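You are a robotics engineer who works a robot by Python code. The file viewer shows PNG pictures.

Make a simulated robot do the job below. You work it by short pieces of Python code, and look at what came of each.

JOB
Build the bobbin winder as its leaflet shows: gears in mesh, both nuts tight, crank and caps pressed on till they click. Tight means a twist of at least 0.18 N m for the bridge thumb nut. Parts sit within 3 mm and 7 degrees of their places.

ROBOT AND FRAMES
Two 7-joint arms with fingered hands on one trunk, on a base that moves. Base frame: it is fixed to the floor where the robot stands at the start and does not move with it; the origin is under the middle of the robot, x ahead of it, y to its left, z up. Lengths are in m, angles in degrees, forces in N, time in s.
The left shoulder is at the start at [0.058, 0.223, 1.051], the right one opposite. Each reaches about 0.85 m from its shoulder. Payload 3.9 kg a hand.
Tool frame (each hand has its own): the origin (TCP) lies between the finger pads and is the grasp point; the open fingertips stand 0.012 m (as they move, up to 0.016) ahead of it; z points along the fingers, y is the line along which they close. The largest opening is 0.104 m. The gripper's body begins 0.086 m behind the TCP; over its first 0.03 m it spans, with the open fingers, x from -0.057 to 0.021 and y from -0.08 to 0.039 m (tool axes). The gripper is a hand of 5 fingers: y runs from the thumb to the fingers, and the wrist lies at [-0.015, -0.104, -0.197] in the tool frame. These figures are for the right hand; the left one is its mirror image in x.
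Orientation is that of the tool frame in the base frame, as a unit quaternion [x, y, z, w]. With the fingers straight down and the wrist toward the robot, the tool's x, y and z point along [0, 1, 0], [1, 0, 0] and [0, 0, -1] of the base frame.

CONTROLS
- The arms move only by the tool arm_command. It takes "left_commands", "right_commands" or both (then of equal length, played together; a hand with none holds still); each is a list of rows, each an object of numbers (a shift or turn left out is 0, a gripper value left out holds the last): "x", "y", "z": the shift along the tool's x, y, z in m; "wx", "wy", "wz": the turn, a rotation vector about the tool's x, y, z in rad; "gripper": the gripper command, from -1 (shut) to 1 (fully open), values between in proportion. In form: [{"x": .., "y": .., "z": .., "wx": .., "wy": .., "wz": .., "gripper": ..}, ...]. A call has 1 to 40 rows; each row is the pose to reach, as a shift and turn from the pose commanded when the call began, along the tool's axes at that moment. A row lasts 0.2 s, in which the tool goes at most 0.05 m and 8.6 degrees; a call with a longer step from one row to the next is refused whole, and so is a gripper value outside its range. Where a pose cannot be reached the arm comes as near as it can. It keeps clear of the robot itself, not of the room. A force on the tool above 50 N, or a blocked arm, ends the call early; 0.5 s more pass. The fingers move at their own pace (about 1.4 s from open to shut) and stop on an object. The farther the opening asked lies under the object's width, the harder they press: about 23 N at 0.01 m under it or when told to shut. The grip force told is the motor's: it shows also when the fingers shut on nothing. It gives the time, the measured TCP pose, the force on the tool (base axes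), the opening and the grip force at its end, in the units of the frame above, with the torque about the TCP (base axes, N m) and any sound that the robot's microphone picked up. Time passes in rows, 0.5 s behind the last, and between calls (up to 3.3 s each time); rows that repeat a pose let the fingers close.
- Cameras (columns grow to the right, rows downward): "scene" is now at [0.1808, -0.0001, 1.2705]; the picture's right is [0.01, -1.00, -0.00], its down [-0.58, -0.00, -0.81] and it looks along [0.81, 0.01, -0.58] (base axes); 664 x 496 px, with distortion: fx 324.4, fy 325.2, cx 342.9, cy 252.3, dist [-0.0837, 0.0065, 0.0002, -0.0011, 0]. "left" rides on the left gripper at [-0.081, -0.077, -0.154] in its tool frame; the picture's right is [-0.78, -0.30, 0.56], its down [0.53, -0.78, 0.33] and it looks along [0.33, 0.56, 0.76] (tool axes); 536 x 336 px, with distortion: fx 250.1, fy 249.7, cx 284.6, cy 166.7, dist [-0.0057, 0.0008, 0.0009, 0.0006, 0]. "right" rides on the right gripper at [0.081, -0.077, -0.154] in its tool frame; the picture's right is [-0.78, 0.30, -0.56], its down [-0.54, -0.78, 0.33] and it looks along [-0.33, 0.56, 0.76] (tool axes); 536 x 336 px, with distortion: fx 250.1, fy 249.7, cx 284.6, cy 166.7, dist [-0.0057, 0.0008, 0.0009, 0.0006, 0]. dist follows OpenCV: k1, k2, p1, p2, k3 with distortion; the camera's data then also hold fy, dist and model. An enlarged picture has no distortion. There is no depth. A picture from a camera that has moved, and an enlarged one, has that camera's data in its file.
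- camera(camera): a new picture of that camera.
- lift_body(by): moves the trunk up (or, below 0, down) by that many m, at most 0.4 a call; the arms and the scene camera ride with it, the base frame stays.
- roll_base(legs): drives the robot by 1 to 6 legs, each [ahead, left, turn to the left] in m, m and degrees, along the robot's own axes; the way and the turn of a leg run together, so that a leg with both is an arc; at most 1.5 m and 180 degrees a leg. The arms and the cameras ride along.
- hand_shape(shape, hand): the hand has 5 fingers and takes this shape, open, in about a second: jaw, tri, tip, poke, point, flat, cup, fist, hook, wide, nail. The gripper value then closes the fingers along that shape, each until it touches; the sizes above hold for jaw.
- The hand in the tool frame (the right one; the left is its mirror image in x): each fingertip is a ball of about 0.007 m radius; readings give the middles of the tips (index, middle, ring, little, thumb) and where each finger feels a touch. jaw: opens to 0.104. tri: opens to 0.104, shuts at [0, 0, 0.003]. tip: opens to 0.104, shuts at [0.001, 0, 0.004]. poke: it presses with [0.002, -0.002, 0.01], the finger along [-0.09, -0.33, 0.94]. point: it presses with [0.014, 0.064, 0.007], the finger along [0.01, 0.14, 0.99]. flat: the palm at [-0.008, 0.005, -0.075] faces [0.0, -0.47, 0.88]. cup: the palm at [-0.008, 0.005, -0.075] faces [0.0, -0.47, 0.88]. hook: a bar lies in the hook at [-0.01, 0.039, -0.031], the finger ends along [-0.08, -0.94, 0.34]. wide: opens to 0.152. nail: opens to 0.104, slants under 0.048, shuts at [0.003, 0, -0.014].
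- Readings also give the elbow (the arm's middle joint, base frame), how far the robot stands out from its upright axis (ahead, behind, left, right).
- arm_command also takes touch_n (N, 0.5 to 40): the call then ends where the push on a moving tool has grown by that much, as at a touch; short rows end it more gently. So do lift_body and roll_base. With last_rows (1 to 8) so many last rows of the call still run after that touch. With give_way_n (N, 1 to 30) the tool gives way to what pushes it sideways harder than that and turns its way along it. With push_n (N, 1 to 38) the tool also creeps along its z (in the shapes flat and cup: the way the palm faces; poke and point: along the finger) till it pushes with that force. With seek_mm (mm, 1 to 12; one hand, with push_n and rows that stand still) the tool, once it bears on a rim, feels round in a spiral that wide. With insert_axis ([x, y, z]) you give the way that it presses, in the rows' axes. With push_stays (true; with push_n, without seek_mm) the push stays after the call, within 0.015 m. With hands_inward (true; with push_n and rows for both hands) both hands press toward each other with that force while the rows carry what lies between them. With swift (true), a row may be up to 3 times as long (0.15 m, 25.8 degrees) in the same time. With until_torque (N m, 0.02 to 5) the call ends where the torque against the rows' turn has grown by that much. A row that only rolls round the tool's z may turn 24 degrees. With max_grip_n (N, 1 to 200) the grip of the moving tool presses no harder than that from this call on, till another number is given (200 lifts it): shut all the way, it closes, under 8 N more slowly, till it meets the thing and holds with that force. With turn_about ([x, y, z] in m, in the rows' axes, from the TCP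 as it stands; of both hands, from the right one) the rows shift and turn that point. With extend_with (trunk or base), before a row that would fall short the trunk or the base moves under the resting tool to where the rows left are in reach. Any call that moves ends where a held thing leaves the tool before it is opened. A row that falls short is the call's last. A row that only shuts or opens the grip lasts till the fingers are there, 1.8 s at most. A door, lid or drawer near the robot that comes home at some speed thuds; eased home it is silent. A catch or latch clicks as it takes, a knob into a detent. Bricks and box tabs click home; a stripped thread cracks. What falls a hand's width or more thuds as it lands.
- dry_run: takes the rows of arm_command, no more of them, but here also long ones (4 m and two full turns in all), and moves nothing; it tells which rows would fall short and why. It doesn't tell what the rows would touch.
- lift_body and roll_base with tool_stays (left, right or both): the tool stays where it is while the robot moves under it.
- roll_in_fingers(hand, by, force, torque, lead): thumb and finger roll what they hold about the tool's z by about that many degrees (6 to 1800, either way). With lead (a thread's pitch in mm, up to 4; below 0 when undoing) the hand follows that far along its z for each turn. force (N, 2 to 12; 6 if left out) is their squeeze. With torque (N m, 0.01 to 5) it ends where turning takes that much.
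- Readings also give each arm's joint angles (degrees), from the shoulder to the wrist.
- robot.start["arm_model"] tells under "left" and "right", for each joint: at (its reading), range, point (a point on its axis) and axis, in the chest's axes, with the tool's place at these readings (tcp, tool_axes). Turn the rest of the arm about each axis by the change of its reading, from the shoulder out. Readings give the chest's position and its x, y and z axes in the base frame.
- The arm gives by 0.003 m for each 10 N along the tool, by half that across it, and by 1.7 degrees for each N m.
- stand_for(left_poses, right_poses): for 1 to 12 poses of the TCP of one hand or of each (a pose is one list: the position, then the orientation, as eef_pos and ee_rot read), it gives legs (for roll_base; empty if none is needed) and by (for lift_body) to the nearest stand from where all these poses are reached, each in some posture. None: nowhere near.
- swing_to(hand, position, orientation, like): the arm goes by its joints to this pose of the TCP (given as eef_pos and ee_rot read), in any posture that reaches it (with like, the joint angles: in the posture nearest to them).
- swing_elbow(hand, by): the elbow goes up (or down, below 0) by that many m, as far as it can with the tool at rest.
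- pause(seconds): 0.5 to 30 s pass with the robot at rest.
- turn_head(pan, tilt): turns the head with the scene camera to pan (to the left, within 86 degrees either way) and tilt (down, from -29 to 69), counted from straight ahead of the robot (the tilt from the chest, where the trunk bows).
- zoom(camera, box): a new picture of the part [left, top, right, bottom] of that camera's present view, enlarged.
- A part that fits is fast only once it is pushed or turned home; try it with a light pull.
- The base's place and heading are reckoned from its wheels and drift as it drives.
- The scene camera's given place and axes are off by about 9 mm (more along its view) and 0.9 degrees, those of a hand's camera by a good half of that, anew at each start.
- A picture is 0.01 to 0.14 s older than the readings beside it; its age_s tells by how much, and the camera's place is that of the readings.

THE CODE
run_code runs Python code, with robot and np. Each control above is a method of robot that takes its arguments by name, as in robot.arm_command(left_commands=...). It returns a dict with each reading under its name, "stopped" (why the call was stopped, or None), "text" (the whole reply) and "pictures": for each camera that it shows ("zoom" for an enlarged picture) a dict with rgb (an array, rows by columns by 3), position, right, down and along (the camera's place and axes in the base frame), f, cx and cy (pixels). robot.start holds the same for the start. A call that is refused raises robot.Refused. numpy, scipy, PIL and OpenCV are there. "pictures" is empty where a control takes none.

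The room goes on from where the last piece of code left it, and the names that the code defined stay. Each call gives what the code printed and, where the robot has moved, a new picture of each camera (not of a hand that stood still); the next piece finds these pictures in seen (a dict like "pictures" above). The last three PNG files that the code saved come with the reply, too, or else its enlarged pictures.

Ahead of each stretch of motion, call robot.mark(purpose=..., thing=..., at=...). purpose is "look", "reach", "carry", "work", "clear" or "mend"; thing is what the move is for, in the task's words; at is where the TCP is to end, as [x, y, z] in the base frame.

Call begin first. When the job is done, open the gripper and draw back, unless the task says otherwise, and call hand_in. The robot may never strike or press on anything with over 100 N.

Request:
begin()

```text
The code runs in /workdir/runs/start0.
time: 0.0
left_eef_pos: [0.5714, 0.2196, 1.1106]
left_ee_rot: [0.707, 0.707, 0.0, -0.001]
left_force: [-0.4, -0.7, 0.4]
left_torque: [-0.04, 0.01, -0.02]
left_gripper_width: 0.1034
left_gripper_force: 0.0
left_shape: jaw
left_fingertips: [[-0.0057, 0.0581, 0.003], [0.01, 0.0591, 0.0036], [0.0271, 0.0606, -0.0001], [0.0429, 0.0564, -0.0189], [0.0008, -0.0584, 0.0016]]
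left_joint angles: [100.5, 30.6, -38.2, 87.3, 54.4, -115.2, 34.2]
left_elbow: [0.3464, 0.3768, 1.0723]
right_eef_pos: [0.3351, -0.4817, 1.0853]
right_ee_rot: [0.707, 0.707, 0.001, -0.001]
right_force: [-0.2, 0.5, 0.0]
right_torque: [-0.01, 0.0, -0.03]
right_gripper_width: 0.1035
right_gripper_force: 0.0
right_shape: jaw
right_fingertips: [[0.0062, 0.0579, 0.0028], [-0.011, 0.0587, 0.0036], [-0.0281, 0.0595, -0.0002], [-0.0428, 0.0581, -0.0185], [0.0002, -0.0588, 0.0025]]
right_joint angles: [67.3, 111.2, -22.0, 109.3, 108.7, -83.6, 10.5]
right_elbow: [-0.028, -0.5308, 1.1259]
trunk travel left (down, up): [-0.175, 0.216]
robot x, y, heading: [0.0013, -0.001, -0.3]
stands out: [0.648, 0.424, 0.458, 0.6]
chest position: [0.0204, -0.0021, 1.0556]
chest axes: [[0.9859, 0.0002, -0.1674], [0.0, 1.0, 0.0011], [0.1674, -0.0011, 0.9859]]
head pan, tilt: [0.7, 25.8]
at 0 s; pictures: scene, right, left
```

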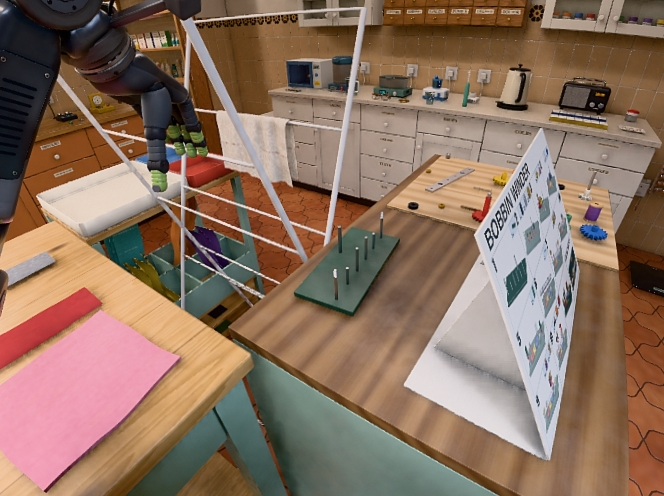

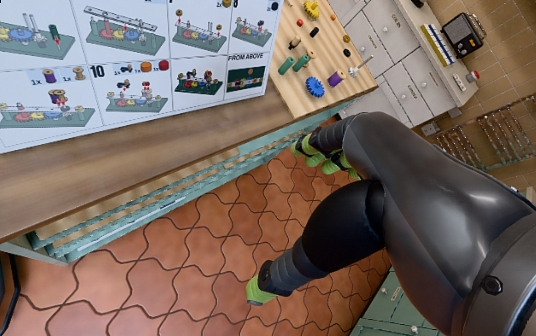

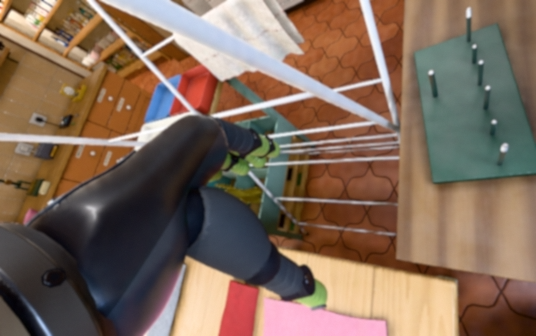

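```python
import numpy as np, cv2, os, json
from PIL import Image
print(robot.start.keys())
for k,v in robot.start['pictures'].items():
    print(k,{a:(b if a!='rgb' else b.shape) for a,b in v.items()})
print(robot.start['arm_model'])
print(os.getcwd(), os.listdir('.'))
r=robot.zoom(camera='right',box=[0,0,280,170])
r=robot.zoom(camera='scene',box=[380,130,640,290])
r=robot.zoom(camera='scene',box=[270,200,420,330])
```

```text
dict_keys(['stopped', 'text', 'time', 'left_eef_pos', 'left_ee_rot', 'left_force', 'left_torque', 'left_gripper_width', 'left_gripper_force', 'left_shape', 'left_fingertips', 'left_joint angles', 'left_elbow', 'right_eef_pos', 'right_ee_rot', 'right_force', 'right_torque', 'right_gripper_width', 'right_gripper_force', 'right_shape', 'right_fingertips', 'right_joint angles', 'right_elbow', 'trunk travel left (down, up)', 'robot x, y, heading', 'stands out', 'chest position', 'chest axes', 'head pan, tilt', 'pictures', 'arm_model'])
scene {'position': array([ 1.8080e-01, -1.0000e-04,  1.2705e+00]), 'right': array([ 0.0125, -0.9999, -0.0033]), 'down': array([-0.5795, -0.0046, -0.8149]), 'along': array([ 0.8149,  0.0121, -0.5795]), 'f': 324.4, 'cx': 342.9, 'cy': 252.3, 'fy': 325.2, 'dist': array([-0.0837,  0.0065,  0.0002, -0.0011,  0.    ]), 'model': 'radial', 'age_s': 0.041, 'rgb': (496, 664, 3)}
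right {'position': array([ 0.2583, -0.3997,  1.2392]), 'right': array([ 0.2962, -0.7761,  0.5566]), 'down': array([-0.7778, -0.5343, -0.3311]), 'along': array([ 0.5544, -0.3348, -0.762 ]), 'f': 250.1, 'cx': 284.6, 'cy': 166.7, 'fy': 249.7, 'dist': array([-0.0057,  0.0008,  0.0009,  0.0006,  0.    ]), 'model': 'radial', 'age_s': 0.049, 'rgb': (336, 536, 3)}
left {'position': array([0.496 , 0.1401, 1.2658]), 'right': array([-0.2971, -0.7747, -0.5582]), 'down': array([-0.777 ,  0.5358, -0.3303]), 'along': array([ 0.555 ,  0.3356, -0.7611]), 'f': 250.1, 'cx': 284.6, 'cy': 166.7, 'fy': 249.7, 'dist': array([-0.0057,  0.0008,  0.0009,  0.0006,  0.    ]), 'model': 'radial', 'age_s': 0.027, 'rgb': (336, 536, 3)}
{'left': {'at': [100.51, 30.64, -38.24, 87.31, 54.42, -115.17, 34.2], 'range': [[-66.0, 170.0], [-23.0, 147.0], [-147.0, 147.0], [2.0, 144.0], [-164.0, 164.0], [-115.0, 115.0], [-172.0, 172.0]], 'point': [[0.039, 0.1547, 0.0003], [0.039, 0.2243, 0.0002], [0.1221, 0.2743, 0.0157], [0.3194, 0.3806, 0.0683], [0.3561, 0.3422, 0.1517], [0.3983, 0.2379, 0.3238], [0.4383, 0.2379, 0.286]], 'axis': [[-0.0002, -1.0, 0.0011], [-0.1834, 0.0011, 0.983], [-0.8459, -0.5097, -0.1572], [0.5069, -0.6764, -0.5344], [-0.2056, 0.5072, -0.837], [-0.3859, -0.828, -0.4069], [-0.7265, 0.0009, 0.6871]], 'slides': [False, False, False, False, False, False, False], 'tcp': [0.5342, 0.2227, 0.1468], 'tool_axes': [[-0.0003, 1.0, -0.0017], [0.986, 0.0006, 0.1667], [0.1667, -0.0017, -0.986]]}, 'right': {'at': [67.3, 111.18, -22.03, 109.34, 108.72, -83.6, 10.48], 'range': [[-66.0, 170.0], [-23.0, 147.0], [-147.0, 147.0], [2.0, 144.0], [-164.0, 164.0], [-115.0, 115.0], [-172.0, 172.0]], 'point': [[0.0389, -0.1523, 0.0007], [0.0389, -0.2218, 0.0007], [0.0061, -0.3135, 0.0145], [-0.0568, -0.5299, 0.0611], [0.0142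, -0.5309, 0.1298], [0.1688, -0.4936, 0.2602], [0.2088, -0.4936, 0.2224]], 'axis': [[-0.0002, -1.0, 0.0011], [-0.3851, -0.001, -0.9229], [-0.3336, -0.9322, 0.1402], [-0.6532, 0.3358, 0.6787], [0.7519, 0.1815, 0.6338], [0.1246, -0.9832, 0.1336], [0.7271, -0.0011, -0.6865]], 'slides': [False, False, False, False, False, False, False], 'tcp': [0.3048, -0.4788, 0.0832], 'tool_axes': [[0.0003, 1.0, -0.0013], [0.9859, -0.0001, 0.1676], [0.1676, -0.0014, -0.9859]]}}
/workdir/runs/start0 ['now.json', '.link', '.new', '.mark', '.shown', 'printed.txt', 'pics']
at 0 s; pictures: 002_zoom.png, 003_zoom.png, 004_zoom.png
```

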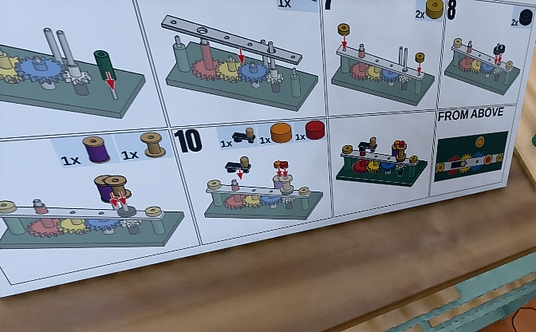

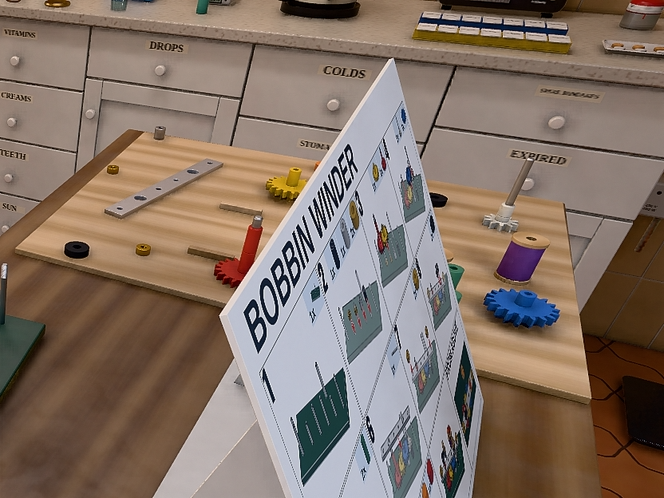

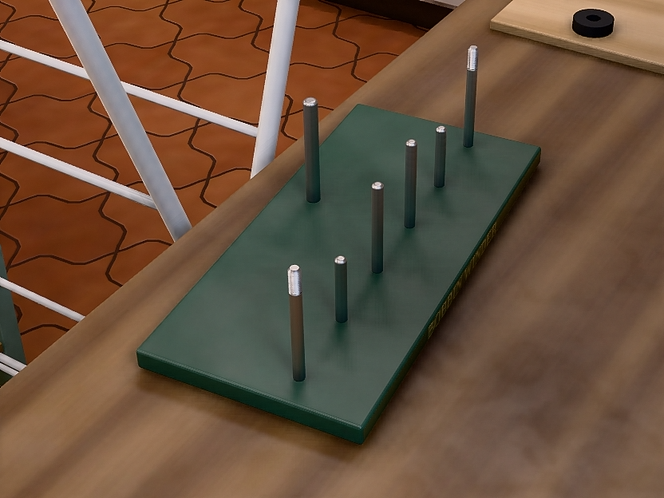

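```python
from scipy.spatial.transform import Rotation as Rot
np.set_printoptions(precision=4,suppress=True,linewidth=160)
def ray(p,u,v):
    fy=p.get('fy',p['f']); d=p.get('dist',None)
    if d is not None:
        K=np.array([[p['f'],0,p['cx']],[0,fy,p['cy']],[0,0,1.]])
        x,y=cv2.undistortPointsIter(np.array([[[u,v]]],float),K,np.array(d,float),None,None,(3,50,1e-9))[0,0]
    else:
        x,y=(u-p['cx'])/p['f'],(v-p['cy'])/fy
    r=np.array(p['right'])*x+np.array(p['down'])*y+np.array(p['along'])
    return np.array(p['position'],float),r/np.linalg.norm(r)
def onz(p,u,v,z):
    o,r=ray(p,u,v); return o+r*(z-o[2])/r[2]
def proj(p,X):
    X=np.atleast_2d(X)-np.array(p['position'])
    c=np.stack([X@p['right'],X@p['down'],X@p['along']],1)
    x=c[:,0]/c[:,2];y=c[:,1]/c[:,2]
    d=p.get('dist',None)
    if d is not None:
        k1,k2,p1,p2,k3=d; r2=x*x+y*y; s=1+k1*r2+k2*r2**2+k3*r2**3
        x,y=x*s+2*p1*x*y+p2*(r2+2*x*x), y*s+p1*(r2+2*y*y)+2*p2*x*y
    return np.stack([x*p['f']+p['cx'],y*p.get('fy',p['f'])+p['cy']],1)
def tri(obs):
    A=np.zeros((3,3));b=np.zeros(3);rs=[]
    for p,u,v in obs:
        o,r=ray(p,u,v);M=np.eye(3)-np.outer(r,r);A+=M;b+=M@o;rs.append((o,M))
    X=np.linalg.solve(A,b)
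    return X,[round(float(np.linalg.norm(M@(X-o))),4) for o,M in rs]
S=robot.start['pictures']
print(tri([(S['scene'],294,293),(S['left'],432,183)]))
print(tri([(S['scene'],351,226),(S['left'],414,53)]))
print(tri([(S['scene'],400,239),(S['left'],497,25)]))
print('table corner',tri([(S['scene'],229,328),(S['left'],396,258)]))
print('blue gear',tri([(S['scene'],593,232),(S['right'],315,87)]))
print('tray corner',tri([(S['scene'],619,270),(S['right'],295,118)]))
print(r.keys(), r['pictures']['zoom'].keys())
```

```text
(array([0.6175, 0.1026, 0.8651]), [0.0068, 0.0068])
(array([ 0.8282, -0.0025,  0.8785]), [0.0089, 0.0089])
(array([ 0.7863, -0.1111,  0.8683]), [0.0107, 0.0107])
table corner (array([0.5487, 0.205 , 0.8482]), [0.0042, 0.0042])
blue gear (array([ 0.7645, -0.5519,  0.8991]), [0.0123, 0.0123])
tray corner (array([ 0.6452, -0.5374,  0.8893]), [0.0097, 0.0097])
dict_keys(['stopped', 'text', '3.80 times; it has an f, cx and cy of its own', 'pictures']) dict_keys(['position', 'right', 'down', 'along', 'f', 'cx', 'cy', 'age_s', 'rgb'])
at 0 s; pictures: none, as the robot has not moved
```

```python
robot.mark(purpose='look',thing='the way to the front of the table',at=[0.335,-0.482,1.085])
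r=robot.turn_head(pan=-60,tilt=40)
print(r['text'])
```

```text
time: 1.7
left_eef_pos: [0.5714, 0.2194, 1.1106]
left_ee_rot: [0.706, 0.708, -0.001, -0.002]
left_force: [0.4, 0.0, 0.1]
left_torque: [-0.02, 0.0, 0.0]
left_gripper_width: 0.1034
left_gripper_force: 0.0
left_shape: jaw
left_fingertips: [[-0.0057, 0.0581, 0.003], [0.01, 0.0591, 0.0036], [0.0271, 0.0606, -0.0001], [0.0429, 0.0564, -0.0189], [0.0008, -0.0584, 0.0016]]
left_joint angles: [100.6, 30.6, -38.3, 87.2, 54.4, -115.2, 34.2]
left_elbow: [0.3464, 0.3768, 1.0723]
right_eef_pos: [0.3348, -0.482, 1.0853]
right_ee_rot: [0.707, 0.707, 0.0, -0.002]
right_force: [-0.4, -0.5, -0.2]
right_torque: [-0.03, 0.01, 0.02]
right_gripper_width: 0.1035
right_gripper_force: 0.0
right_shape: jaw
right_fingertips: [[0.0062, 0.0579, 0.0028], [-0.011, 0.0587, 0.0036], [-0.0281, 0.0595, -0.0002], [-0.0428, 0.0581, -0.0185], [0.0002, -0.0588, 0.0025]]
right_joint angles: [67.3, 111.2, -22.2, 109.3, 108.8, -83.6, 10.4]
right_elbow: [-0.028, -0.5308, 1.1259]
trunk travel left (down, up): [-0.175, 0.216]
robot x, y, heading: [0.0013, -0.001, -0.3]
stands out: [0.648, 0.424, 0.458, 0.6]
chest position: [0.0203, -0.0022, 1.0556]
chest axes: [[0.9859, 0.0002, -0.1674], [0.0, 1.0, 0.0012], [0.1674, -0.0012, 0.9859]]
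head pan, tilt: [-59.9, 40.0]
at 2 s; pictures: scene
```

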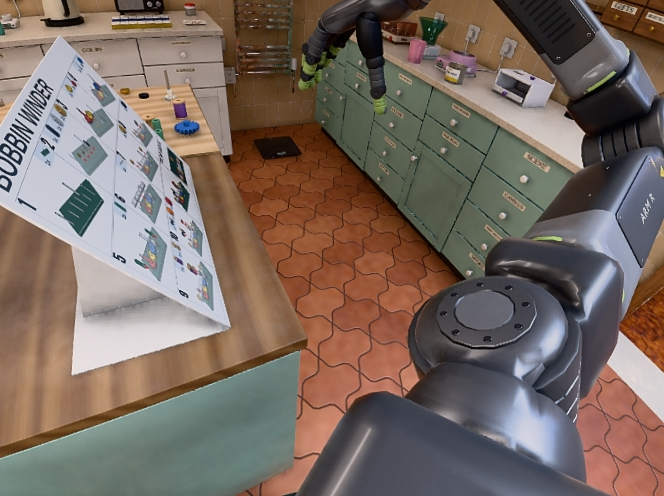

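```python
P1=seen['scene']
print({k:v for k,v in P1.items() if k!='rgb'})
print('corner NR', tri([(P1,307,338),(S['right'],0,240)]))
print('blue gear',tri([(S['scene'],593,232),(S['right'],315,87),(P1,187,127)]))
for z in (0.85,0.87):
    print(z)
    for n,p,u,v in [('corner near right',P1,307,338),('front edge far',P1,221,152),('near edge',P1,0,440),('corner near left',S['scene'],229,328),('back edge far',S['scene'],440,154),('front edge',S['scene'],628,480),('front edge',S['scene'],620,270),('front far',S['scene'],613,205),('stand a',P1,229,328),('stand b',P1,73,373),('other table corner',S['scene'],253,357)]:
        print('  ',n,onz(p,u,v,z))
for n,p,u,v in [('green cab base',P1,316,125),('green cab base',P1,440,255),('green cab base',P1,470,285),('table leg',P1,293,462),('white cab',P1,228,162),('scale',P1,280,158),('floor edge',P1,615,345),('floor edge',P1,664,420)]:
    print(n,onz(p,u,v,0))
r=robot.zoom(camera='scene',box=[0,30,240,210])
r=robot.zoom(camera='scene',box=[0,160,240,340])
```

```text
{'position': array([ 0.1215, -0.0836,  1.2554]), 'right': array([-0.8532, -0.5012,  0.1443]), 'down': array([-0.4456,  0.5567, -0.7011]), 'along': array([ 0.2711, -0.6625, -0.6983]), 'f': 324.4, 'cx': 342.9, 'cy': 252.3, 'fy': 325.2, 'dist': array([-0.0837,  0.0065,  0.0002, -0.0011,  0.    ]), 'model': 'radial', 'age_s': 0.025}
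corner NR (array([ 0.246 , -0.2954,  0.8346]), [0.009, 0.009])
blue gear (array([ 0.7659, -0.5529,  0.8963]), [0.0139, 0.0108, 0.0033])
0.85
   corner near right [ 0.2331 -0.2903  0.85  ]
   front edge far [ 0.6828 -0.5747  0.85  ]
   near edge [0.4279 0.0129 0.85  ]
   corner near left [0.5483 0.2001 0.85  ]
   back edge far [ 1.4506 -0.3707  0.85  ]
   front edge [ 0.3056 -0.3394  0.85  ]
   front edge [ 0.7099 -0.6046  0.85  ]
   front far [ 1.0271 -0.8126  0.85  ]
   stand a [ 0.3295 -0.2398  0.85  ]
   stand b [ 0.4351 -0.0803  0.85  ]
   other table corner [0.4904 0.145  0.85  ]
0.87
   corner near right [ 0.2276 -0.2801  0.87  ]
   front edge far [ 0.6551 -0.5505  0.87  ]
   near edge [0.4128 0.0081 0.87  ]
   corner near left [0.5309 0.1906 0.87  ]
   back edge far [ 1.3902 -0.3531  0.87  ]
   front edge [ 0.2997 -0.3232  0.87  ]
   front edge [ 0.6847 -0.5759  0.87  ]
   front far [ 0.9869 -0.774   0.87  ]
   stand a [ 0.3193 -0.2321  0.87  ]
   stand b [ 0.4197 -0.0804  0.87  ]
   other table corner [0.4757 0.1381 0.87  ]
green cab base [ 1.6307 -2.5278  0.    ]
green cab base [ 0.1401 -1.6214  0.    ]
green cab base [-0.0791 -1.5023  0.    ]
table leg [ 0.2359 -0.3047  0.    ]
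white cab [ 1.7219 -1.5369  0.    ]
scale [ 1.4912 -1.8359  0.    ]
floor edge [-0.9026 -1.5994  0.    ]
floor edge [-1.1411 -1.2792  0.    ]
at 2 s; pictures: 007_zoom.png, 008_zoom.png
```

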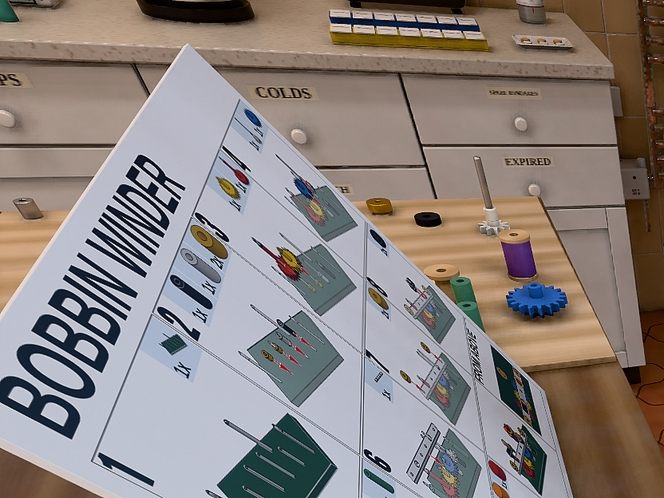

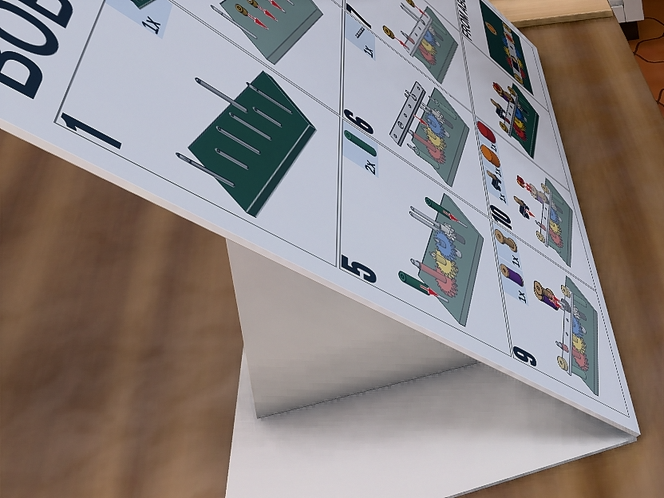

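```python
O=np.array([0.233,-0.29,0]);U=np.array([0.841,-0.541,0]);V=np.array([0.541,0.841,0])
def T(X): X=np.array(X)-O; return np.array([X@U,X@V,X[2]])
def B(u,v,z): return O+U*u+V*v+np.array([0,0,z])
X,e=tri([(S['scene'],541,128),(P1,60,37)]);print('leaflet top far',T(X),e)
X,e=tri([(S['scene'],549,459),(P1,229,328)]);print('leaflet bottom near',T(X),e)
X,e=tri([(S['scene'],404,385),(P1,73,373)]);print('stand back near',T(X),e)
X,e=tri([(S['right'],265,95),(P1,187,162)]);print('leaflet bottom far',T(X),e)
def onv(p,u,v,vv):
    o,r=ray(p,u,v); t=(vv-(o-O)@V)/(r@V); return o+r*t
print('leaflet top near',T(onv(S['scene'],476,235,0.22)))
for vv in (0.6,0.65,0.7):
  print(vv,[T(onv(S['scene'],u,v,vv)) for u,v in [(190,20),(305,262),(362,10),(325,245)]])
  print(vv,[T(onv(S['left'],u,v,vv)) for u,v in [(120,0),(397,128),(365,0)]])
for n,u,v in [('bridge',425,191),('bridge',472,169),('tray',387,206),('tray',443,156),('tray',619,270),('tray',608,192),('blue',593,235),('white',586,198),('red',480,217),('yellow',500,181),('spacer',448,158)]:
    print(n,T(onz(S['scene'],u,v,0.865)))
for n,u,v in [('white cab',272,160),('white cab',400,200),('white cab',620,225)]:
    print(n,T(onz(S['scene'],u,v,0.)))
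q=[0.707,0.707,0,0]
print(robot.stand_for(left_poses=[list(B(0.14,0.48,0.9))+q,list(B(0.8,0.2,0.88))+q]))
```

```text
leaflet top far [0.4732 0.2393 1.1224] [0.0082, 0.0082]
leaflet bottom near [0.0523 0.0948 0.8624] [0.0053, 0.0053]
stand back near [0.0657 0.2893 0.8433] [0.0041, 0.0041]
leaflet bottom far [0.4415 0.0829 0.8803] [0.0069, 0.0069]
leaflet top near [-0.1663  0.22    1.2507]
0.6 [array([0.0659, 0.6   , 1.2859]), array([0.227 , 0.6   , 0.8402]), array([0.4484, 0.6   , 1.3057]), array([0.3019, 0.6   , 0.8427])]
0.6 [array([0.0589, 0.6   , 1.2511]), array([0.2179, 0.6   , 0.8317]), array([0.2993, 0.6   , 1.0358])]
0.65 [array([0.1005, 0.65  , 1.2879]), array([0.2826, 0.65  , 0.7842]), array([0.5328, 0.65  , 1.3103]), array([0.3673, 0.65  , 0.7871])]
0.65 [array([0.0956, 0.65  , 1.2434]), array([0.3374, 0.65  , 0.6056]), array([0.4611, 0.65  , 0.9161])]
0.7 [array([0.1352, 0.7   , 1.2899]), array([0.3383, 0.7   , 0.7282]), array([0.6173, 0.7   , 1.3149]), array([0.4327, 0.7   , 0.7315])]
0.7 [array([0.1323, 0.7   , 1.2357]), array([0.4569, 0.7   , 0.3796]), array([0.623 , 0.7   , 0.7963])]
bridge [0.6687 0.5    0.865 ]
bridge [0.9346 0.4306 0.865 ]
tray [0.5196 0.5502 0.865 ]
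tray [1.0066 0.5601 0.865 ]
tray [0.5424 0.0033 0.865 ]
tray [1.0117 0.0074 0.865 ]
blue [0.6738 0.0551 0.865 ]
white [0.9116 0.0726 0.865 ]
red [0.6003 0.3206 0.865 ]
yellow [0.8821 0.3253 0.865 ]
spacer [0.9957 0.5369 0.865 ]
white cab [2.3628 2.8898 0.    ]
white cab [2.2216 1.2207 0.    ]
white cab [ 2.867  -0.4987  0.    ]
{'stopped': None, 'text': 'legs: [[0.225, -0.6, 0.0], [0.0, 0.0, -30.0]]\nby: 0.0', 'legs': [[0.225, -0.6, 0.0], [0.0, 0.0, -30.0]], 'by': 0.0, 'pictures': {}}
at 2 s; pictures: scene
```

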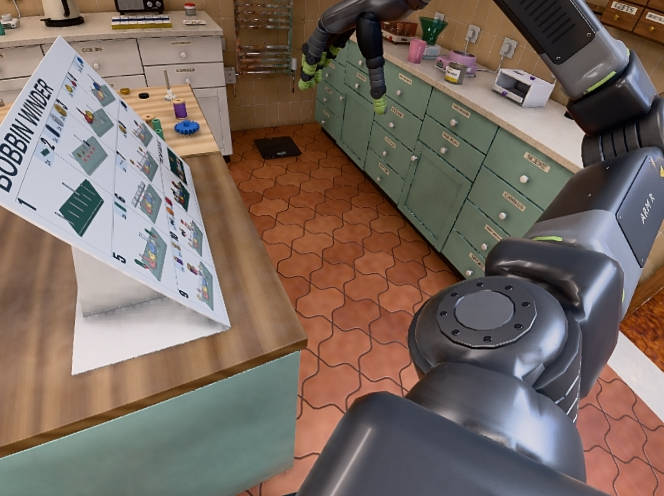

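```python
for z in (0.1,0.2,0.3,0.4): print(z,onz(S['right'],17,288,z),onz(S['right'],0,258,z),onz(S['right'],8,330,z))
r=robot.zoom(camera='right',box=[0,220,185,336])
r=robot.zoom(camera='right',box=[260,0,420,100])
r=robot.zoom(camera='right',box=[160,0,290,110])
```

```text
0.1 [ 0.1503 -0.2193  0.1   ] [ 0.2053 -0.1307  0.1   ] [ 0.0538 -0.2719  0.1   ]
0.2 [ 0.1598 -0.2351  0.2   ] [ 0.2099 -0.1543  0.2   ] [ 0.0718 -0.2831  0.2   ]
0.3 [ 0.1693 -0.251   0.3   ] [ 0.2146 -0.1779  0.3   ] [ 0.0897 -0.2943  0.3   ]
0.4 [ 0.1788 -0.2668  0.4   ] [ 0.2192 -0.2015  0.4   ] [ 0.1077 -0.3056  0.4   ]
at 2 s; pictures: 011_zoom.png, 012_zoom.png, 013_zoom.png
```

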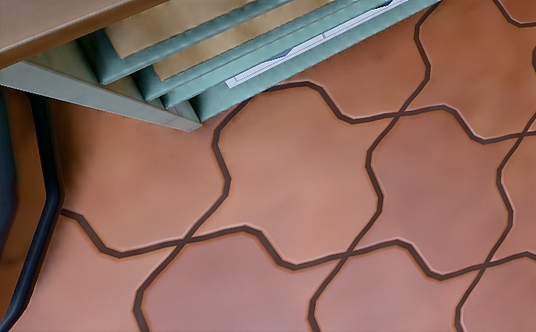

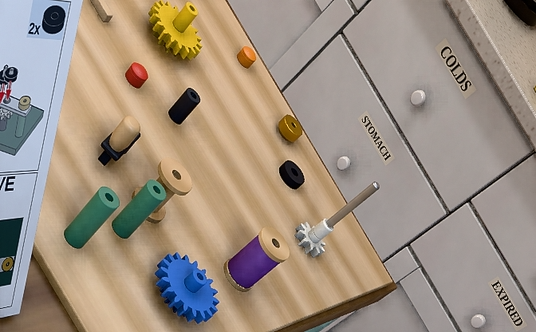

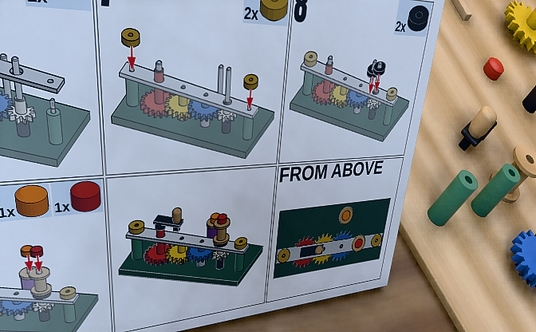

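```python
# keep sharp pictures of the plate from the start stand for later measuring
Z={}
Z['plateL']=robot.zoom(camera='left',box=[400,0,536,190])['pictures']['zoom']
robot.mark(purpose='look',thing='the way to the front of the table',at=[0.335,-0.482,1.085])
r=robot.turn_head(pan=-86,tilt=48)
P2=r['pictures'].get('scene') if r['pictures'] else None
print(r['pictures'].keys())
```

```text
dict_keys([])
at 3 s; pictures: scene, 014_zoom.png
```

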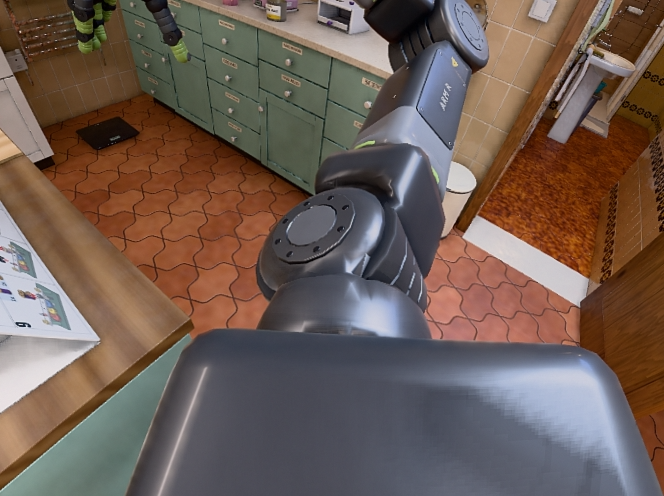

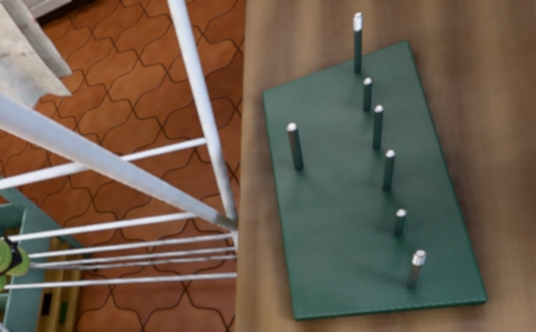

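```python
P2=seen['scene']
for n,u,v in [('door hinge',582,305),('door bottom',581,345),('door bottom',636,417),('door bottom',664,412),('bin',445,238),('jamb',465,235),('cab',313,193)]:
    print(n,T(onz(P2,u,v,0)))
AM=robot.start['arm_model']
def fk(side,q):
    m=AM[side];R=np.eye(3);t=np.zeros(3);pts=[];axs=[]
    for i in range(7):
        p=R@np.array(m['point'][i])+t;a=R@np.array(m['axis'][i]);pts.append(p);axs.append(a)
        Ri=Rot.from_rotvec(a/np.linalg.norm(a)*np.radians(q[i]-m['at'][i])).as_matrix()
        R=Ri@R;t=Ri@(t-p)+p
    A=np.array(m['tool_axes']).T
    u_,_,vt=np.linalg.svd(A);A=u_@vt
    return R@np.array(m['tcp'])+t,R@A,np.array(pts),np.array(axs)
def ik(side,p,R,q0,it=60,qref=None):
    q=np.array(q0,float);rg=np.array(AM[side]['range'])
    for k in range(it):
        pc,Rc,pts,axs=fk(side,q)
        e=np.r_[p-pc,0.25*Rot.from_matrix(R@Rc.T).as_rotvec()]
        if np.linalg.norm(e)<2e-4:break
        J=np.vstack([np.cross(axs,pc-pts).T,0.25*axs.T])
        act=np.ones(7)
        for _ in range(3):
            Ja=J*act
            dq=np.degrees(Ja.T@np.linalg.solve(Ja@Ja.T+4e-4*np.eye(6),e))
            bad=((q<=rg[:,0]+2.01)&(dq<0))|((q>=rg[:,1]-2.01)&(dq>0))
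            if not (bad&(act>0)).any():break
            act[bad]=0
        dq*=min(1,15/max(1e-9,np.abs(dq).max()))
        q=np.clip(q+dq,rg[:,0]+2,rg[:,1]-2)
    return q,np.linalg.norm(e)
print(fk('left',AM['left']['at'])[2])
print(robot.dry_run(left_commands=[{'z':0.2,'y':0.3}])['text'])
print(robot.dry_run(left_commands=[{'z':0.2,'y':0.2}])['text'])
```

```text
door hinge [-0.9482 -1.5913  0.    ]
door bottom [-0.984  -1.3067  0.    ]
door bottom [-1.3073 -1.1057  0.    ]
door bottom [-1.455  -1.2365  0.    ]
bin [-0.1092 -1.4527  0.    ]
jamb [-0.1933 -1.5762  0.    ]
cab [ 0.6735 -1.1743  0.    ]
[[0.039  0.1547 0.0003]
 [0.039  0.2243 0.0002]
 [0.1221 0.2743 0.0157]
 [0.3194 0.3806 0.0683]
 [0.3561 0.3422 0.1517]
 [0.3983 0.2379 0.3238]
 [0.4383 0.2379 0.286 ]]
left hand would fall short: row 1 (row 1: the arm is stretched; short by 0.109 m and 0.0 degrees; no clear posture reaches the last pose from here; it does with the base 0.1 m ahead and 0.0 to the left and the trunk moved by -0.15; with extend_with the robot looks for a place from which the rows are in reach)
left fingertips at the last pose, as now bent (base frame): [[0.928, 0.216, 0.909], [0.929, 0.233, 0.908], [0.93, 0.25, 0.912], [0.927, 0.265, 0.931], [0.811, 0.221, 0.91]]
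every row is in reach
left fingertips at the last pose, as now bent (base frame): [[0.828, 0.215, 0.909], [0.829, 0.232, 0.908], [0.83, 0.249, 0.912], [0.827, 0.264, 0.931], [0.711, 0.221, 0.91]]
at 3 s; pictures: scene
```

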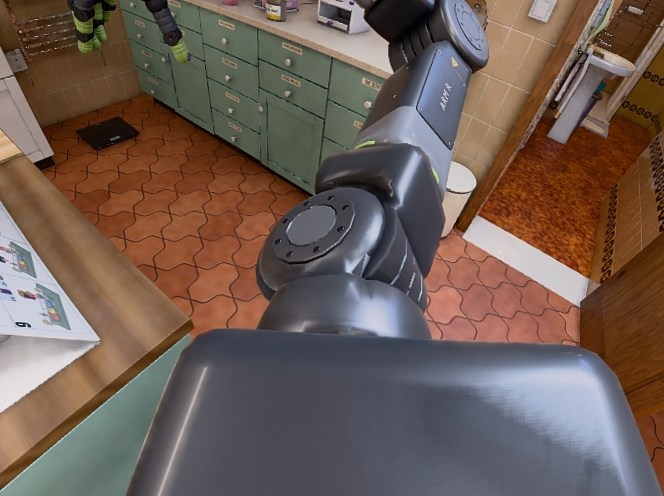

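```python
def brief(r,sides=('left',)):
    s=''
    for k in ['stopped','time']+[f'{a}_{b}' for a in sides for b in ('eef_pos','ee_rot','force','torque','gripper_width','gripper_force','joint angles','elbow')]+['robot x, y, heading','chest position']:
        if k in r: s+=f'{k}: {r[k]}; '
    print(s)
robot.mark(purpose='look',thing='the leaflet and the parts',at=[0.6,-0.42,1.31])
r=robot.roll_base(legs=[[-0.39,-0.39,0]]);brief(r)
if r['stopped'] is None:
    r=robot.lift_body(by=0.2);print(r['text'])
    r=robot.turn_head(pan=15,tilt=40)
```

```text
stopped: None; time: 6.6; left_eef_pos: [0.1889, -0.1745, 1.1127]; left_ee_rot: [0.704, 0.71, 0.0, -0.001]; left_force: [0.1, 0.6, -0.3]; left_torque: [0.01, -0.01, -0.01]; left_gripper_width: 0.1034; left_gripper_force: 0.0; left_joint angles: [100.6, 30.5, -38.3, 87.2, 54.4, -115.2, 34.2]; left_elbow: [-0.0396, -0.0177, 1.0734]; robot x, y, heading: [-0.377, -0.3983, 0.7]; chest position: [-0.3616, -0.4014, 1.0563]; 
time: 9.7
left_eef_pos: [0.1885, -0.1751, 1.3116]
left_ee_rot: [0.703, 0.711, -0.002, -0.004]
left_force: [0.0, -0.2, 0.1]
left_torque: [-0.01, 0.03, 0.03]
left_gripper_width: 0.1034
left_gripper_force: 0.0
left_shape: jaw
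left_fingertips: [[-0.0057, 0.0581, 0.003], [0.01, 0.0591, 0.0036], [0.0271, 0.0606, -0.0001], [0.0429, 0.0564, -0.0189], [0.0008, -0.0584, 0.0016]]
left_joint angles: [88.3, 22.7, -31.5, 76.3, 41.7, -113.1, 24.1]
left_elbow: [-0.0646, -0.0578, 1.2703]
right_eef_pos: [-0.0413, -0.8787, 1.2861]
right_ee_rot: [0.703, 0.711, 0.0, -0.003]
right_force: [-0.6, -0.3, 0.1]
right_torque: [0.02, 0.01, 0.01]
right_gripper_width: 0.1035
right_gripper_force: 0.1
right_shape: jaw
right_fingertips: [[0.0062, 0.0579, 0.0028], [-0.011, 0.0587, 0.0036], [-0.0281, 0.0595, -0.0002], [-0.0428, 0.0581, -0.0185], [0.0002, -0.0588, 0.0025]]
right_joint angles: [47.5, 98.2, -8.9, 105.1, 98.5, -89.6, 13.8]
right_elbow: [-0.3844, -0.9454, 1.3052]
trunk travel left (down, up): [-0.375, 0.016]
robot x, y, heading: [-0.3771, -0.3983, 0.7]
stands out: [0.648, 0.315, 0.414, 0.613]
chest position: [-0.4083, -0.4011, 1.2599]
chest axes: [[0.9999, 0.0099, -0.0025], [-0.0099, 0.9999, 0.0016], [0.0025, -0.0015, 1.0]]
head pan, tilt: [-85.9, 48.1]
at 12 s; pictures: scene, right, left
```

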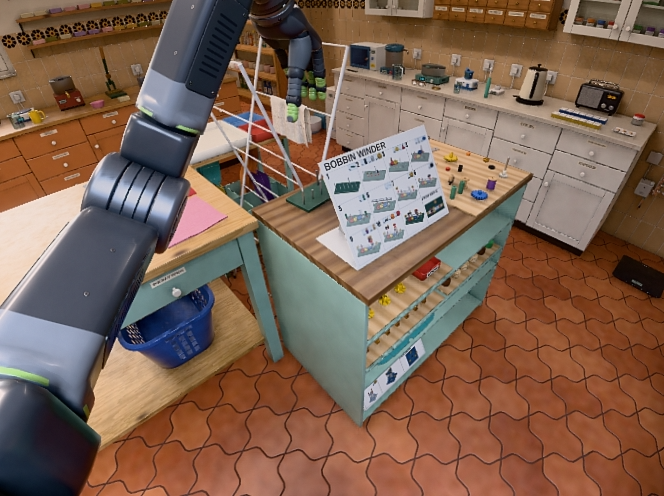

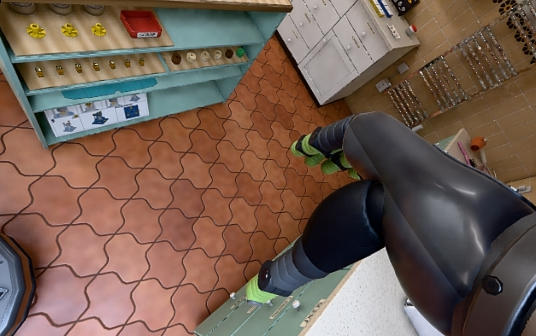

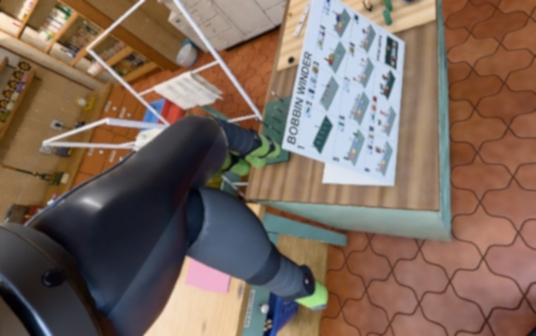

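```python
P3=seen['scene'];L3=seen['left'];R3=seen['right']
print({k:v for k,v in P3.items() if k!='rgb'})
print('corner NR',[ (T(X),e) for X,e in [tri([(P3,367,299),(L3,445,209),(P1,307,338),(P2,192,321)])]])
print('corner NL',[ (T(X),e) for X,e in [tri([(P3,251,209),(L3,244,199),(S['scene'],229,328),(S['left'],396,258)])]])
print('leaflet TL',[ (T(X),e) for X,e in [tri([(P3,318,163),(L3,282,148),(S['scene'],476,235)])]])
print('leaflet TR',[ (T(X),e) for X,e in [tri([(P3,424,125),(S['scene'],541,128),(P1,60,37)])]])
print('leaflet BL',[ (T(X),e) for X,e in [tri([(P3,357,270),(L3,395,185),(S['scene'],549,459),(P1,229,328)])]])
print('far front corner',T(onz(P3,533,175,0.86)),'foot',T(onz(P3,362,427,0)),T(onz(P3,484,300,0)))
r=robot.zoom(camera='scene',box=[310,118,460,275])
r=robot.zoom(camera='left',box=[270,0,420,190])
r=robot.zoom(camera='scene',box=[420,130,540,220])
```

```text
{'position': array([-0.2971, -0.3761,  1.4728]), 'right': array([ 0.2699, -0.9629, -0.002 ]), 'down': array([-0.6202, -0.1723, -0.7653]), 'along': array([ 0.7366,  0.2078, -0.6437]), 'f': 324.4, 'cx': 342.9, 'cy': 252.3, 'fy': 325.2, 'dist': array([-0.0837,  0.0065,  0.0002, -0.0011,  0.    ]), 'model': 'radial', 'age_s': 0.018}
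corner NR [(array([-0.0047,  0.0023,  0.8636]), [0.0091, 0.0056, 0.002, 0.0106])]
corner NL [(array([-0.0042,  0.5834,  0.8544]), [0.0057, 0.0068, 0.0046, 0.005])]
leaflet TL [(array([0.0477, 0.2439, 1.1269]), [0.0052, 0.0061, 0.0038])]
leaflet TR [(array([0.4772, 0.2406, 1.1247]), [0.0064, 0.0052, 0.0112])]
leaflet BL [(array([0.0485, 0.0955, 0.8707]), [0.0048, 0.0023, 0.0043, 0.0065])]
far front corner [1.0357 0.0276 0.86  ] foot [0.0383 0.0116 0.    ] [1.1043 0.0425 0.    ]
at 12 s; pictures: 024_zoom.png, 025_zoom.png, 026_zoom.png
```

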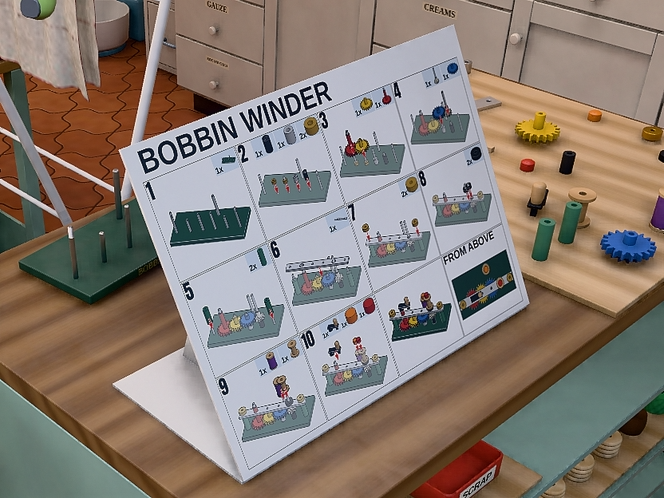

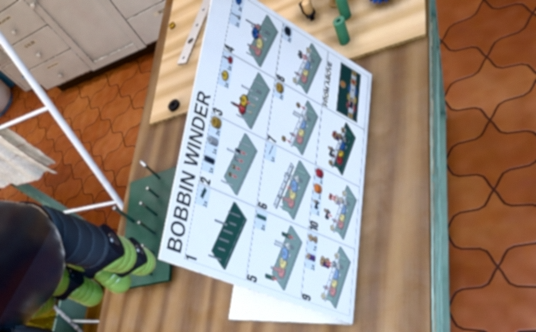

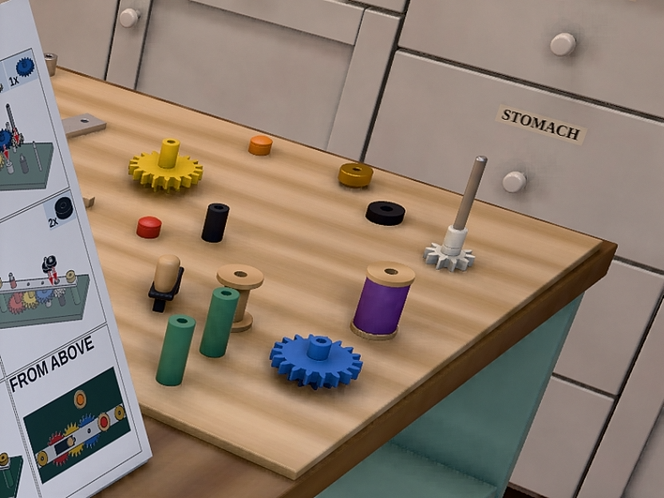

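```python
def Rtool(yawdeg):
    # tool down, tool y at this angle (deg) in the frame's xy plane
    a=np.radians(yawdeg);y=np.array([np.cos(a),np.sin(a),0]);z=np.array([0,0,-1.]);return np.stack([np.cross(y,z),y,z],1)
def chestT(u0,v0,h,cx=-0.031,cz=1.26):
    R=Rot.from_euler('z',h,degrees=True).as_matrix();return np.array([u0,v0,0])+R@np.array([cx,0,cz]),R
def segdist(a,b,c,d,n=25):
    P=a+(b-a)*np.linspace(0,1,n)[:,None];t=np.clip((P-c)@(d-c)/((d-c)@(d-c)),0,1)
    return np.linalg.norm(P-(c+t[:,None]*(d-c)),axis=1).min()
LA=np.array([0.047,0.243,1.126]);LB=np.array([0.478,0.243,1.126])
rng=np.random.default_rng(0)
rgL=np.array(AM['left']['range'])
def postures(c,Rc,p,R,n=40):
    out=[]
    for k in range(n):
        q0=rgL[:,0]+(rgL[:,1]-rgL[:,0])*(0.1+0.8*rng.random(7))
        q,e=ik('left',Rc.T@(p-c),Rc.T@R,q0,it=40)
        if e<1e-3:
            pts=fk('left',q)[2]@Rc.T+c
            cl=min(segdist(pts[4],pts[5],LA,LB),segdist(pts[3],pts[4],LA,LB),segdist(pts[1],pts[3],LA,LB))
            mg=np.minimum(q-rgL[:,0],rgL[:,1]-q).min()
            out.append((cl,mg,q,pts[3]))
    return out
import time;t0=time.time()
for (u0,v0,h) in [(0.35,-0.33,33),(0.45,-0.33,33),(0.3,-0.33,10),(0.45,-0.33,55)]:
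    c,Rc=chestT(u0,v0,h)
    print('stand',u0,v0,h,'shoulder',c+Rc@np.array([0.039,0.2243,0]))
    for p in [(0.14,0.48,0.92),(0.18,0.48,0.89),(0.31,0.48,0.89)]:
        o=postures(c,Rc,np.array(p),Rtool(90),30)
        o=[x for x in o if x[3][2]>1.15]
        o.sort(key=lambda x:-x[0])
        if o: print('  ',p,len(o),round(o[0][0],3),round(o[0][1]),o[0][2].round(0),o[0][3].round(2))
        else: print('  ',p,'none')
print(time.time()-t0)
```

```text
stand 0.35 -0.33 33 shoulder [ 0.2345 -0.1375  1.26  ]
   (0.14, 0.48, 0.92) 19 0.099 7 [125.  59. 140.  68. -96. -13. -86.] [0.19 0.18 1.34]
   (0.18, 0.48, 0.89) 14 0.083 10 [-56. 115. -24.  68. 145.   0.  23.] [0.17 0.18 1.32]
   (0.31, 0.48, 0.89) 8 0.068 2 [ 102.   74. -145.   68. -115.   32. -102.] [0.15 0.18 1.27]
stand 0.45 -0.33 33 shoulder [ 0.3345 -0.1375  1.26  ]
   (0.14, 0.48, 0.92) 19 0.092 7 [-59. 113. -48.  57.  78.  26. 101.] [0.25 0.18 1.31]
   (0.18, 0.48, 0.89) 15 0.075 18 [ -48.  106.  -35.   59. -131.  -10.  -68.] [0.22 0.17 1.3 ]
   (0.31, 0.48, 0.89) 23 0.085 5 [-61. 121. -23.  69. 135.   2.  40.] [0.3  0.18 1.32]
stand 0.3 -0.33 10 shoulder [ 0.2689 -0.1077  1.26  ]
   (0.14, 0.48, 0.92) 15 0.107 38 [ -12.  109.  -95.   75.  -77.  -21. -102.] [0.23 0.21 1.35]
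   (0.18, 0.48, 0.89) 14 0.095 40 [  1. 107. -94.  75. 120.  10.  52.] [0.21 0.21 1.33]
   (0.31, 0.48, 0.89) 17 0.097 2 [ 146.   68.  127.   78. -162.    8.  -17.] [0.28 0.21 1.34]
stand 0.45 -0.33 55 shoulder [ 0.2709 -0.1948  1.26  ]
   (0.14, 0.48, 0.92) 18 0.065 3 [ 93.  38. 144.  40.  75.  31. 127.] [0.24 0.13 1.26]
   (0.18, 0.48, 0.89) 11 0.045 2 [ 89.  34. 145.  40.  78.  27. 128.] [0.27 0.13 1.24]
   (0.31, 0.48, 0.89) 9 0.048 2 [  91.   46. -145.   45.  103.  -23.   45.] [0.22 0.13 1.25]
3.380679130554199
at 12 s; pictures: none, as the robot has not moved
```

```python
r=robot.zoom(camera='right',box=[0,220,120,336]);Zb=r['pictures']['zoom']
print({k:v for k,v in Zb.items() if k!='rgb'},Zb['rgb'].shape)
r=robot.zoom(camera='scene',box=[315,130,405,200])
r=robot.zoom(camera='scene',box=[370,125,450,190])
```

```text
{'position': array([-0.117 , -0.7978,  1.4405]), 'right': array([ 0.3043, -0.7758,  0.5527]), 'down': array([-0.7734, -0.5399, -0.332 ]), 'along': array([ 0.556 , -0.3264, -0.7644]), 'f': 708.7, 'cx': 815.5, 'cy': -151.6, 'age_s': 0.026} (332, 536, 3)
at 12 s; pictures: 027_zoom.png, 028_zoom.png, 029_zoom.png
```

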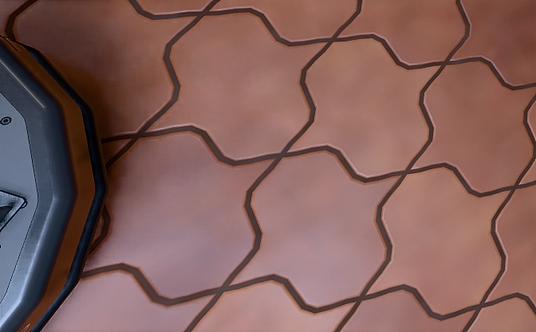

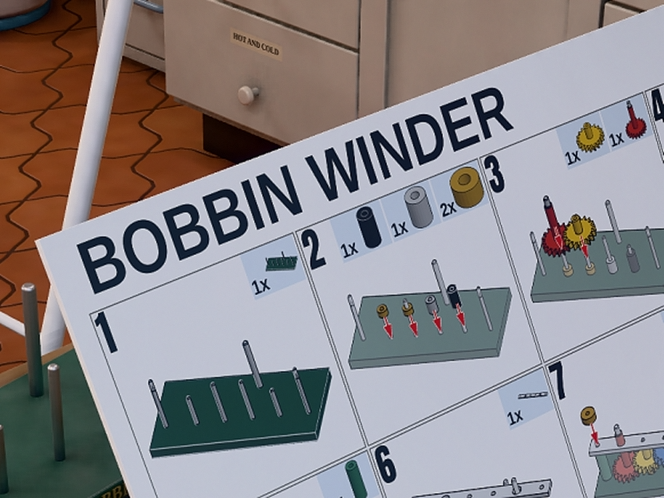

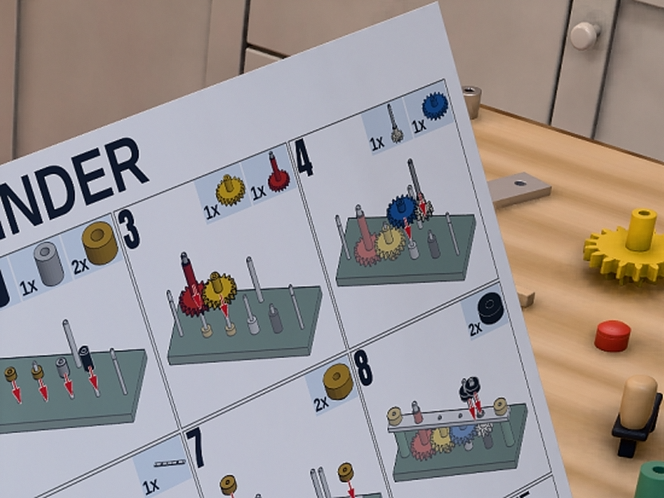

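```python
bx,by_,bh=-0.3771,-0.3983,0.7
for z in (0.05,0.1,0.2):
    print(z,[ (onz(Zb,u,v,z)[:2]-[bx,by_]).round(3) for u,v in [(3,37),(42,52),(90,103),(106,190),(78,280),(32,330)]])
print('start', [ (onz(S['right'],u/536*185,220+v/332*116,0.1)[:2]).round(3) for u,v in [(45,95),(63,205),(28,310)]])
def sweep(c,Rc,p,R,q0):
    # follow the self-motion from q0; list of (swivel-ish elbow z, clearance, q)
    q,e=ik('left',Rc.T@(p-c),Rc.T@R,q0,it=80)
    return q,e
def info(c,Rc,q):
    pts=fk('left',q)[2]@Rc.T+c
    cl=min(segdist(pts[4],pts[5],LA,LB),segdist(pts[3],pts[4],LA,LB),segdist(pts[1],pts[3],LA,LB))
    return round(cl,3),pts[3].round(2)
for (u0,v0,h) in [(0.35,-0.35,10),(0.35,-0.35,25)]:
  c,Rc=chestT(u0,v0,h)
  print('stand',u0,v0,h,'shoulder',c+Rc@np.array([0.039,0.2243,0]))
  for yaw in (45,90,135):
    for p in [(0.14,0.485,0.92),(0.18,0.485,0.89),(0.31,0.485,0.89)]:
        o=postures(c,Rc,np.array(p),Rtool(yaw),50)
        o=[x for x in o if x[3][2]>1.2 and x[2][2]<0 and x[2][0]>-20]
        o.sort(key=lambda x:-x[0])
        if o: print('  ',yaw,p,len(o),round(o[0][0],3),round(o[0][1]),o[0][2].round(0),o[0][3].round(2))
        else: print('  ',yaw,p,'none')
```

```text
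0.05 [array([ 0.261, -0.007]), array([ 0.262, -0.052]), array([ 0.228, -0.137]), array([ 0.146, -0.221]), array([ 0.051, -0.262]), array([-0.006, -0.257])]
0.1 [array([ 0.261, -0.021]), array([ 0.262, -0.065]), array([ 0.229, -0.146]), array([ 0.15 , -0.227]), array([ 0.059, -0.267]), array([ 0.004, -0.262])]
0.2 [array([ 0.261, -0.05 ]), array([ 0.262, -0.09 ]), array([ 0.232, -0.165]), array([ 0.158, -0.24 ]), array([ 0.074, -0.277]), array([ 0.023, -0.272])]
start [array([ 0.23 , -0.153]), array([ 0.146, -0.236]), array([ 0.058, -0.273])]
stand 0.35 -0.35 10 shoulder [ 0.3189 -0.1277  1.26  ]
   45 (0.14, 0.485, 0.92) 5 0.057 2 [ 105.  115. -145.   23.  -13.   56.  100.] [0.15 0.15 1.21]
   45 (0.18, 0.485, 0.89) 8 0.062 29 [ -17.   84. -116.   31.   91.   63.   80.] [0.24 0.19 1.21]
   45 (0.31, 0.485, 0.89) 5 0.097 44 [  19.   98. -103.   52.   47.   34.   85.] [0.25 0.19 1.28]
   90 (0.14, 0.485, 0.92) 16 0.1 37 [  -3.  102. -110.   61.  -93.  -27.  -84.] [0.26 0.19 1.31]
   90 (0.18, 0.485, 0.89) 17 0.087 43 [   1.  101. -104.   63.  -92.  -18.  -90.] [0.26 0.19 1.31]
   90 (0.31, 0.485, 0.89) 9 0.091 22 [-17. 106. -68.  71.  24.  -3. 150.] [0.29 0.19 1.32]
   135 (0.14, 0.485, 0.92) 4 0.112 22 [-17. 105. -86.  63. 142. -16.  74.] [0.28 0.19 1.32]
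   135 (0.18, 0.485, 0.89) 4 0.097 45 [-19. 102. -75.  62. 117. -21.  95.] [0.28 0.2  1.31]
   135 (0.31, 0.485, 0.89) 7 0.094 47 [-19. 100. -47.  63. -91.  44. -69.] [0.29 0.2  1.3 ]
stand 0.35 -0.35 25 shoulder [ 0.2625 -0.1433  1.26  ]
   45 (0.14, 0.485, 0.92) 9 0.079 28 [ -4.  90. -68.  30.  21.  49.  96.] [0.13 0.16 1.24]
   45 (0.18, 0.485, 0.89) 11 0.066 2 [  74.   87. -145.   34.   22.   43.   95.] [0.15 0.16 1.24]
   45 (0.31, 0.485, 0.89) 14 0.069 2 [  86.   85. -133.   48.  162.  -28.  -56.] [0.16 0.17 1.24]
   90 (0.14, 0.485, 0.92) 16 0.094 2 [ -19.  106.  -60.   62. -162.   -8.  -38.] [0.16 0.16 1.32]
   90 (0.18, 0.485, 0.89) 8 0.074 34 [ -16.  100.  -51.   62.  -71.    8. -138.] [0.15 0.16 1.3 ]
   90 (0.31, 0.485, 0.89) 12 0.061 2 [ 106.   86. -145.   65.   67.  -32.   70.] [0.16 0.17 1.25]
   135 (0.14, 0.485, 0.92) 8 0.09 50 [   0.   97.  -50.   60. -101.   47.  -84.] [0.14 0.16 1.29]
   135 (0.18, 0.485, 0.89) 10 0.064 2 [ 103.   88. -145.   58.   70.  -53.   99.] [0.15 0.16 1.25]
   135 (0.31, 0.485, 0.89) 7 0.075 3 [  95.   71. -144.   53.   81.  -56.  107.] [0.24 0.18 1.26]
at 12 s; pictures: none, as the robot has not moved
```

```python
robot.mark(purpose='look',thing='the leaflet and the parts',at=[0.8,-0.55,1.31])
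r=robot.roll_base(legs=[[0.611,-0.381,0]]);brief(r)
```

```text
stopped: None; time: 16.0; left_eef_pos: [0.7999, -0.5589, 1.3131]; left_ee_rot: [0.707, 0.707, -0.001, 0.0]; left_force: [0.3, 0.6, 0.4]; left_torque: [0.03, 0.03, 0.01]; left_gripper_width: 0.1034; left_gripper_force: 0.1; left_joint angles: [88.2, 22.9, -31.3, 76.5, 41.8, -113.0, 24.1]; left_elbow: [0.5481, -0.4406, 1.2674]; robot x, y, heading: [0.2337, -0.7809, -0.2]; chest position: [0.2006, -0.7827, 1.2599];
at 16 s; pictures: scene, right, left
```

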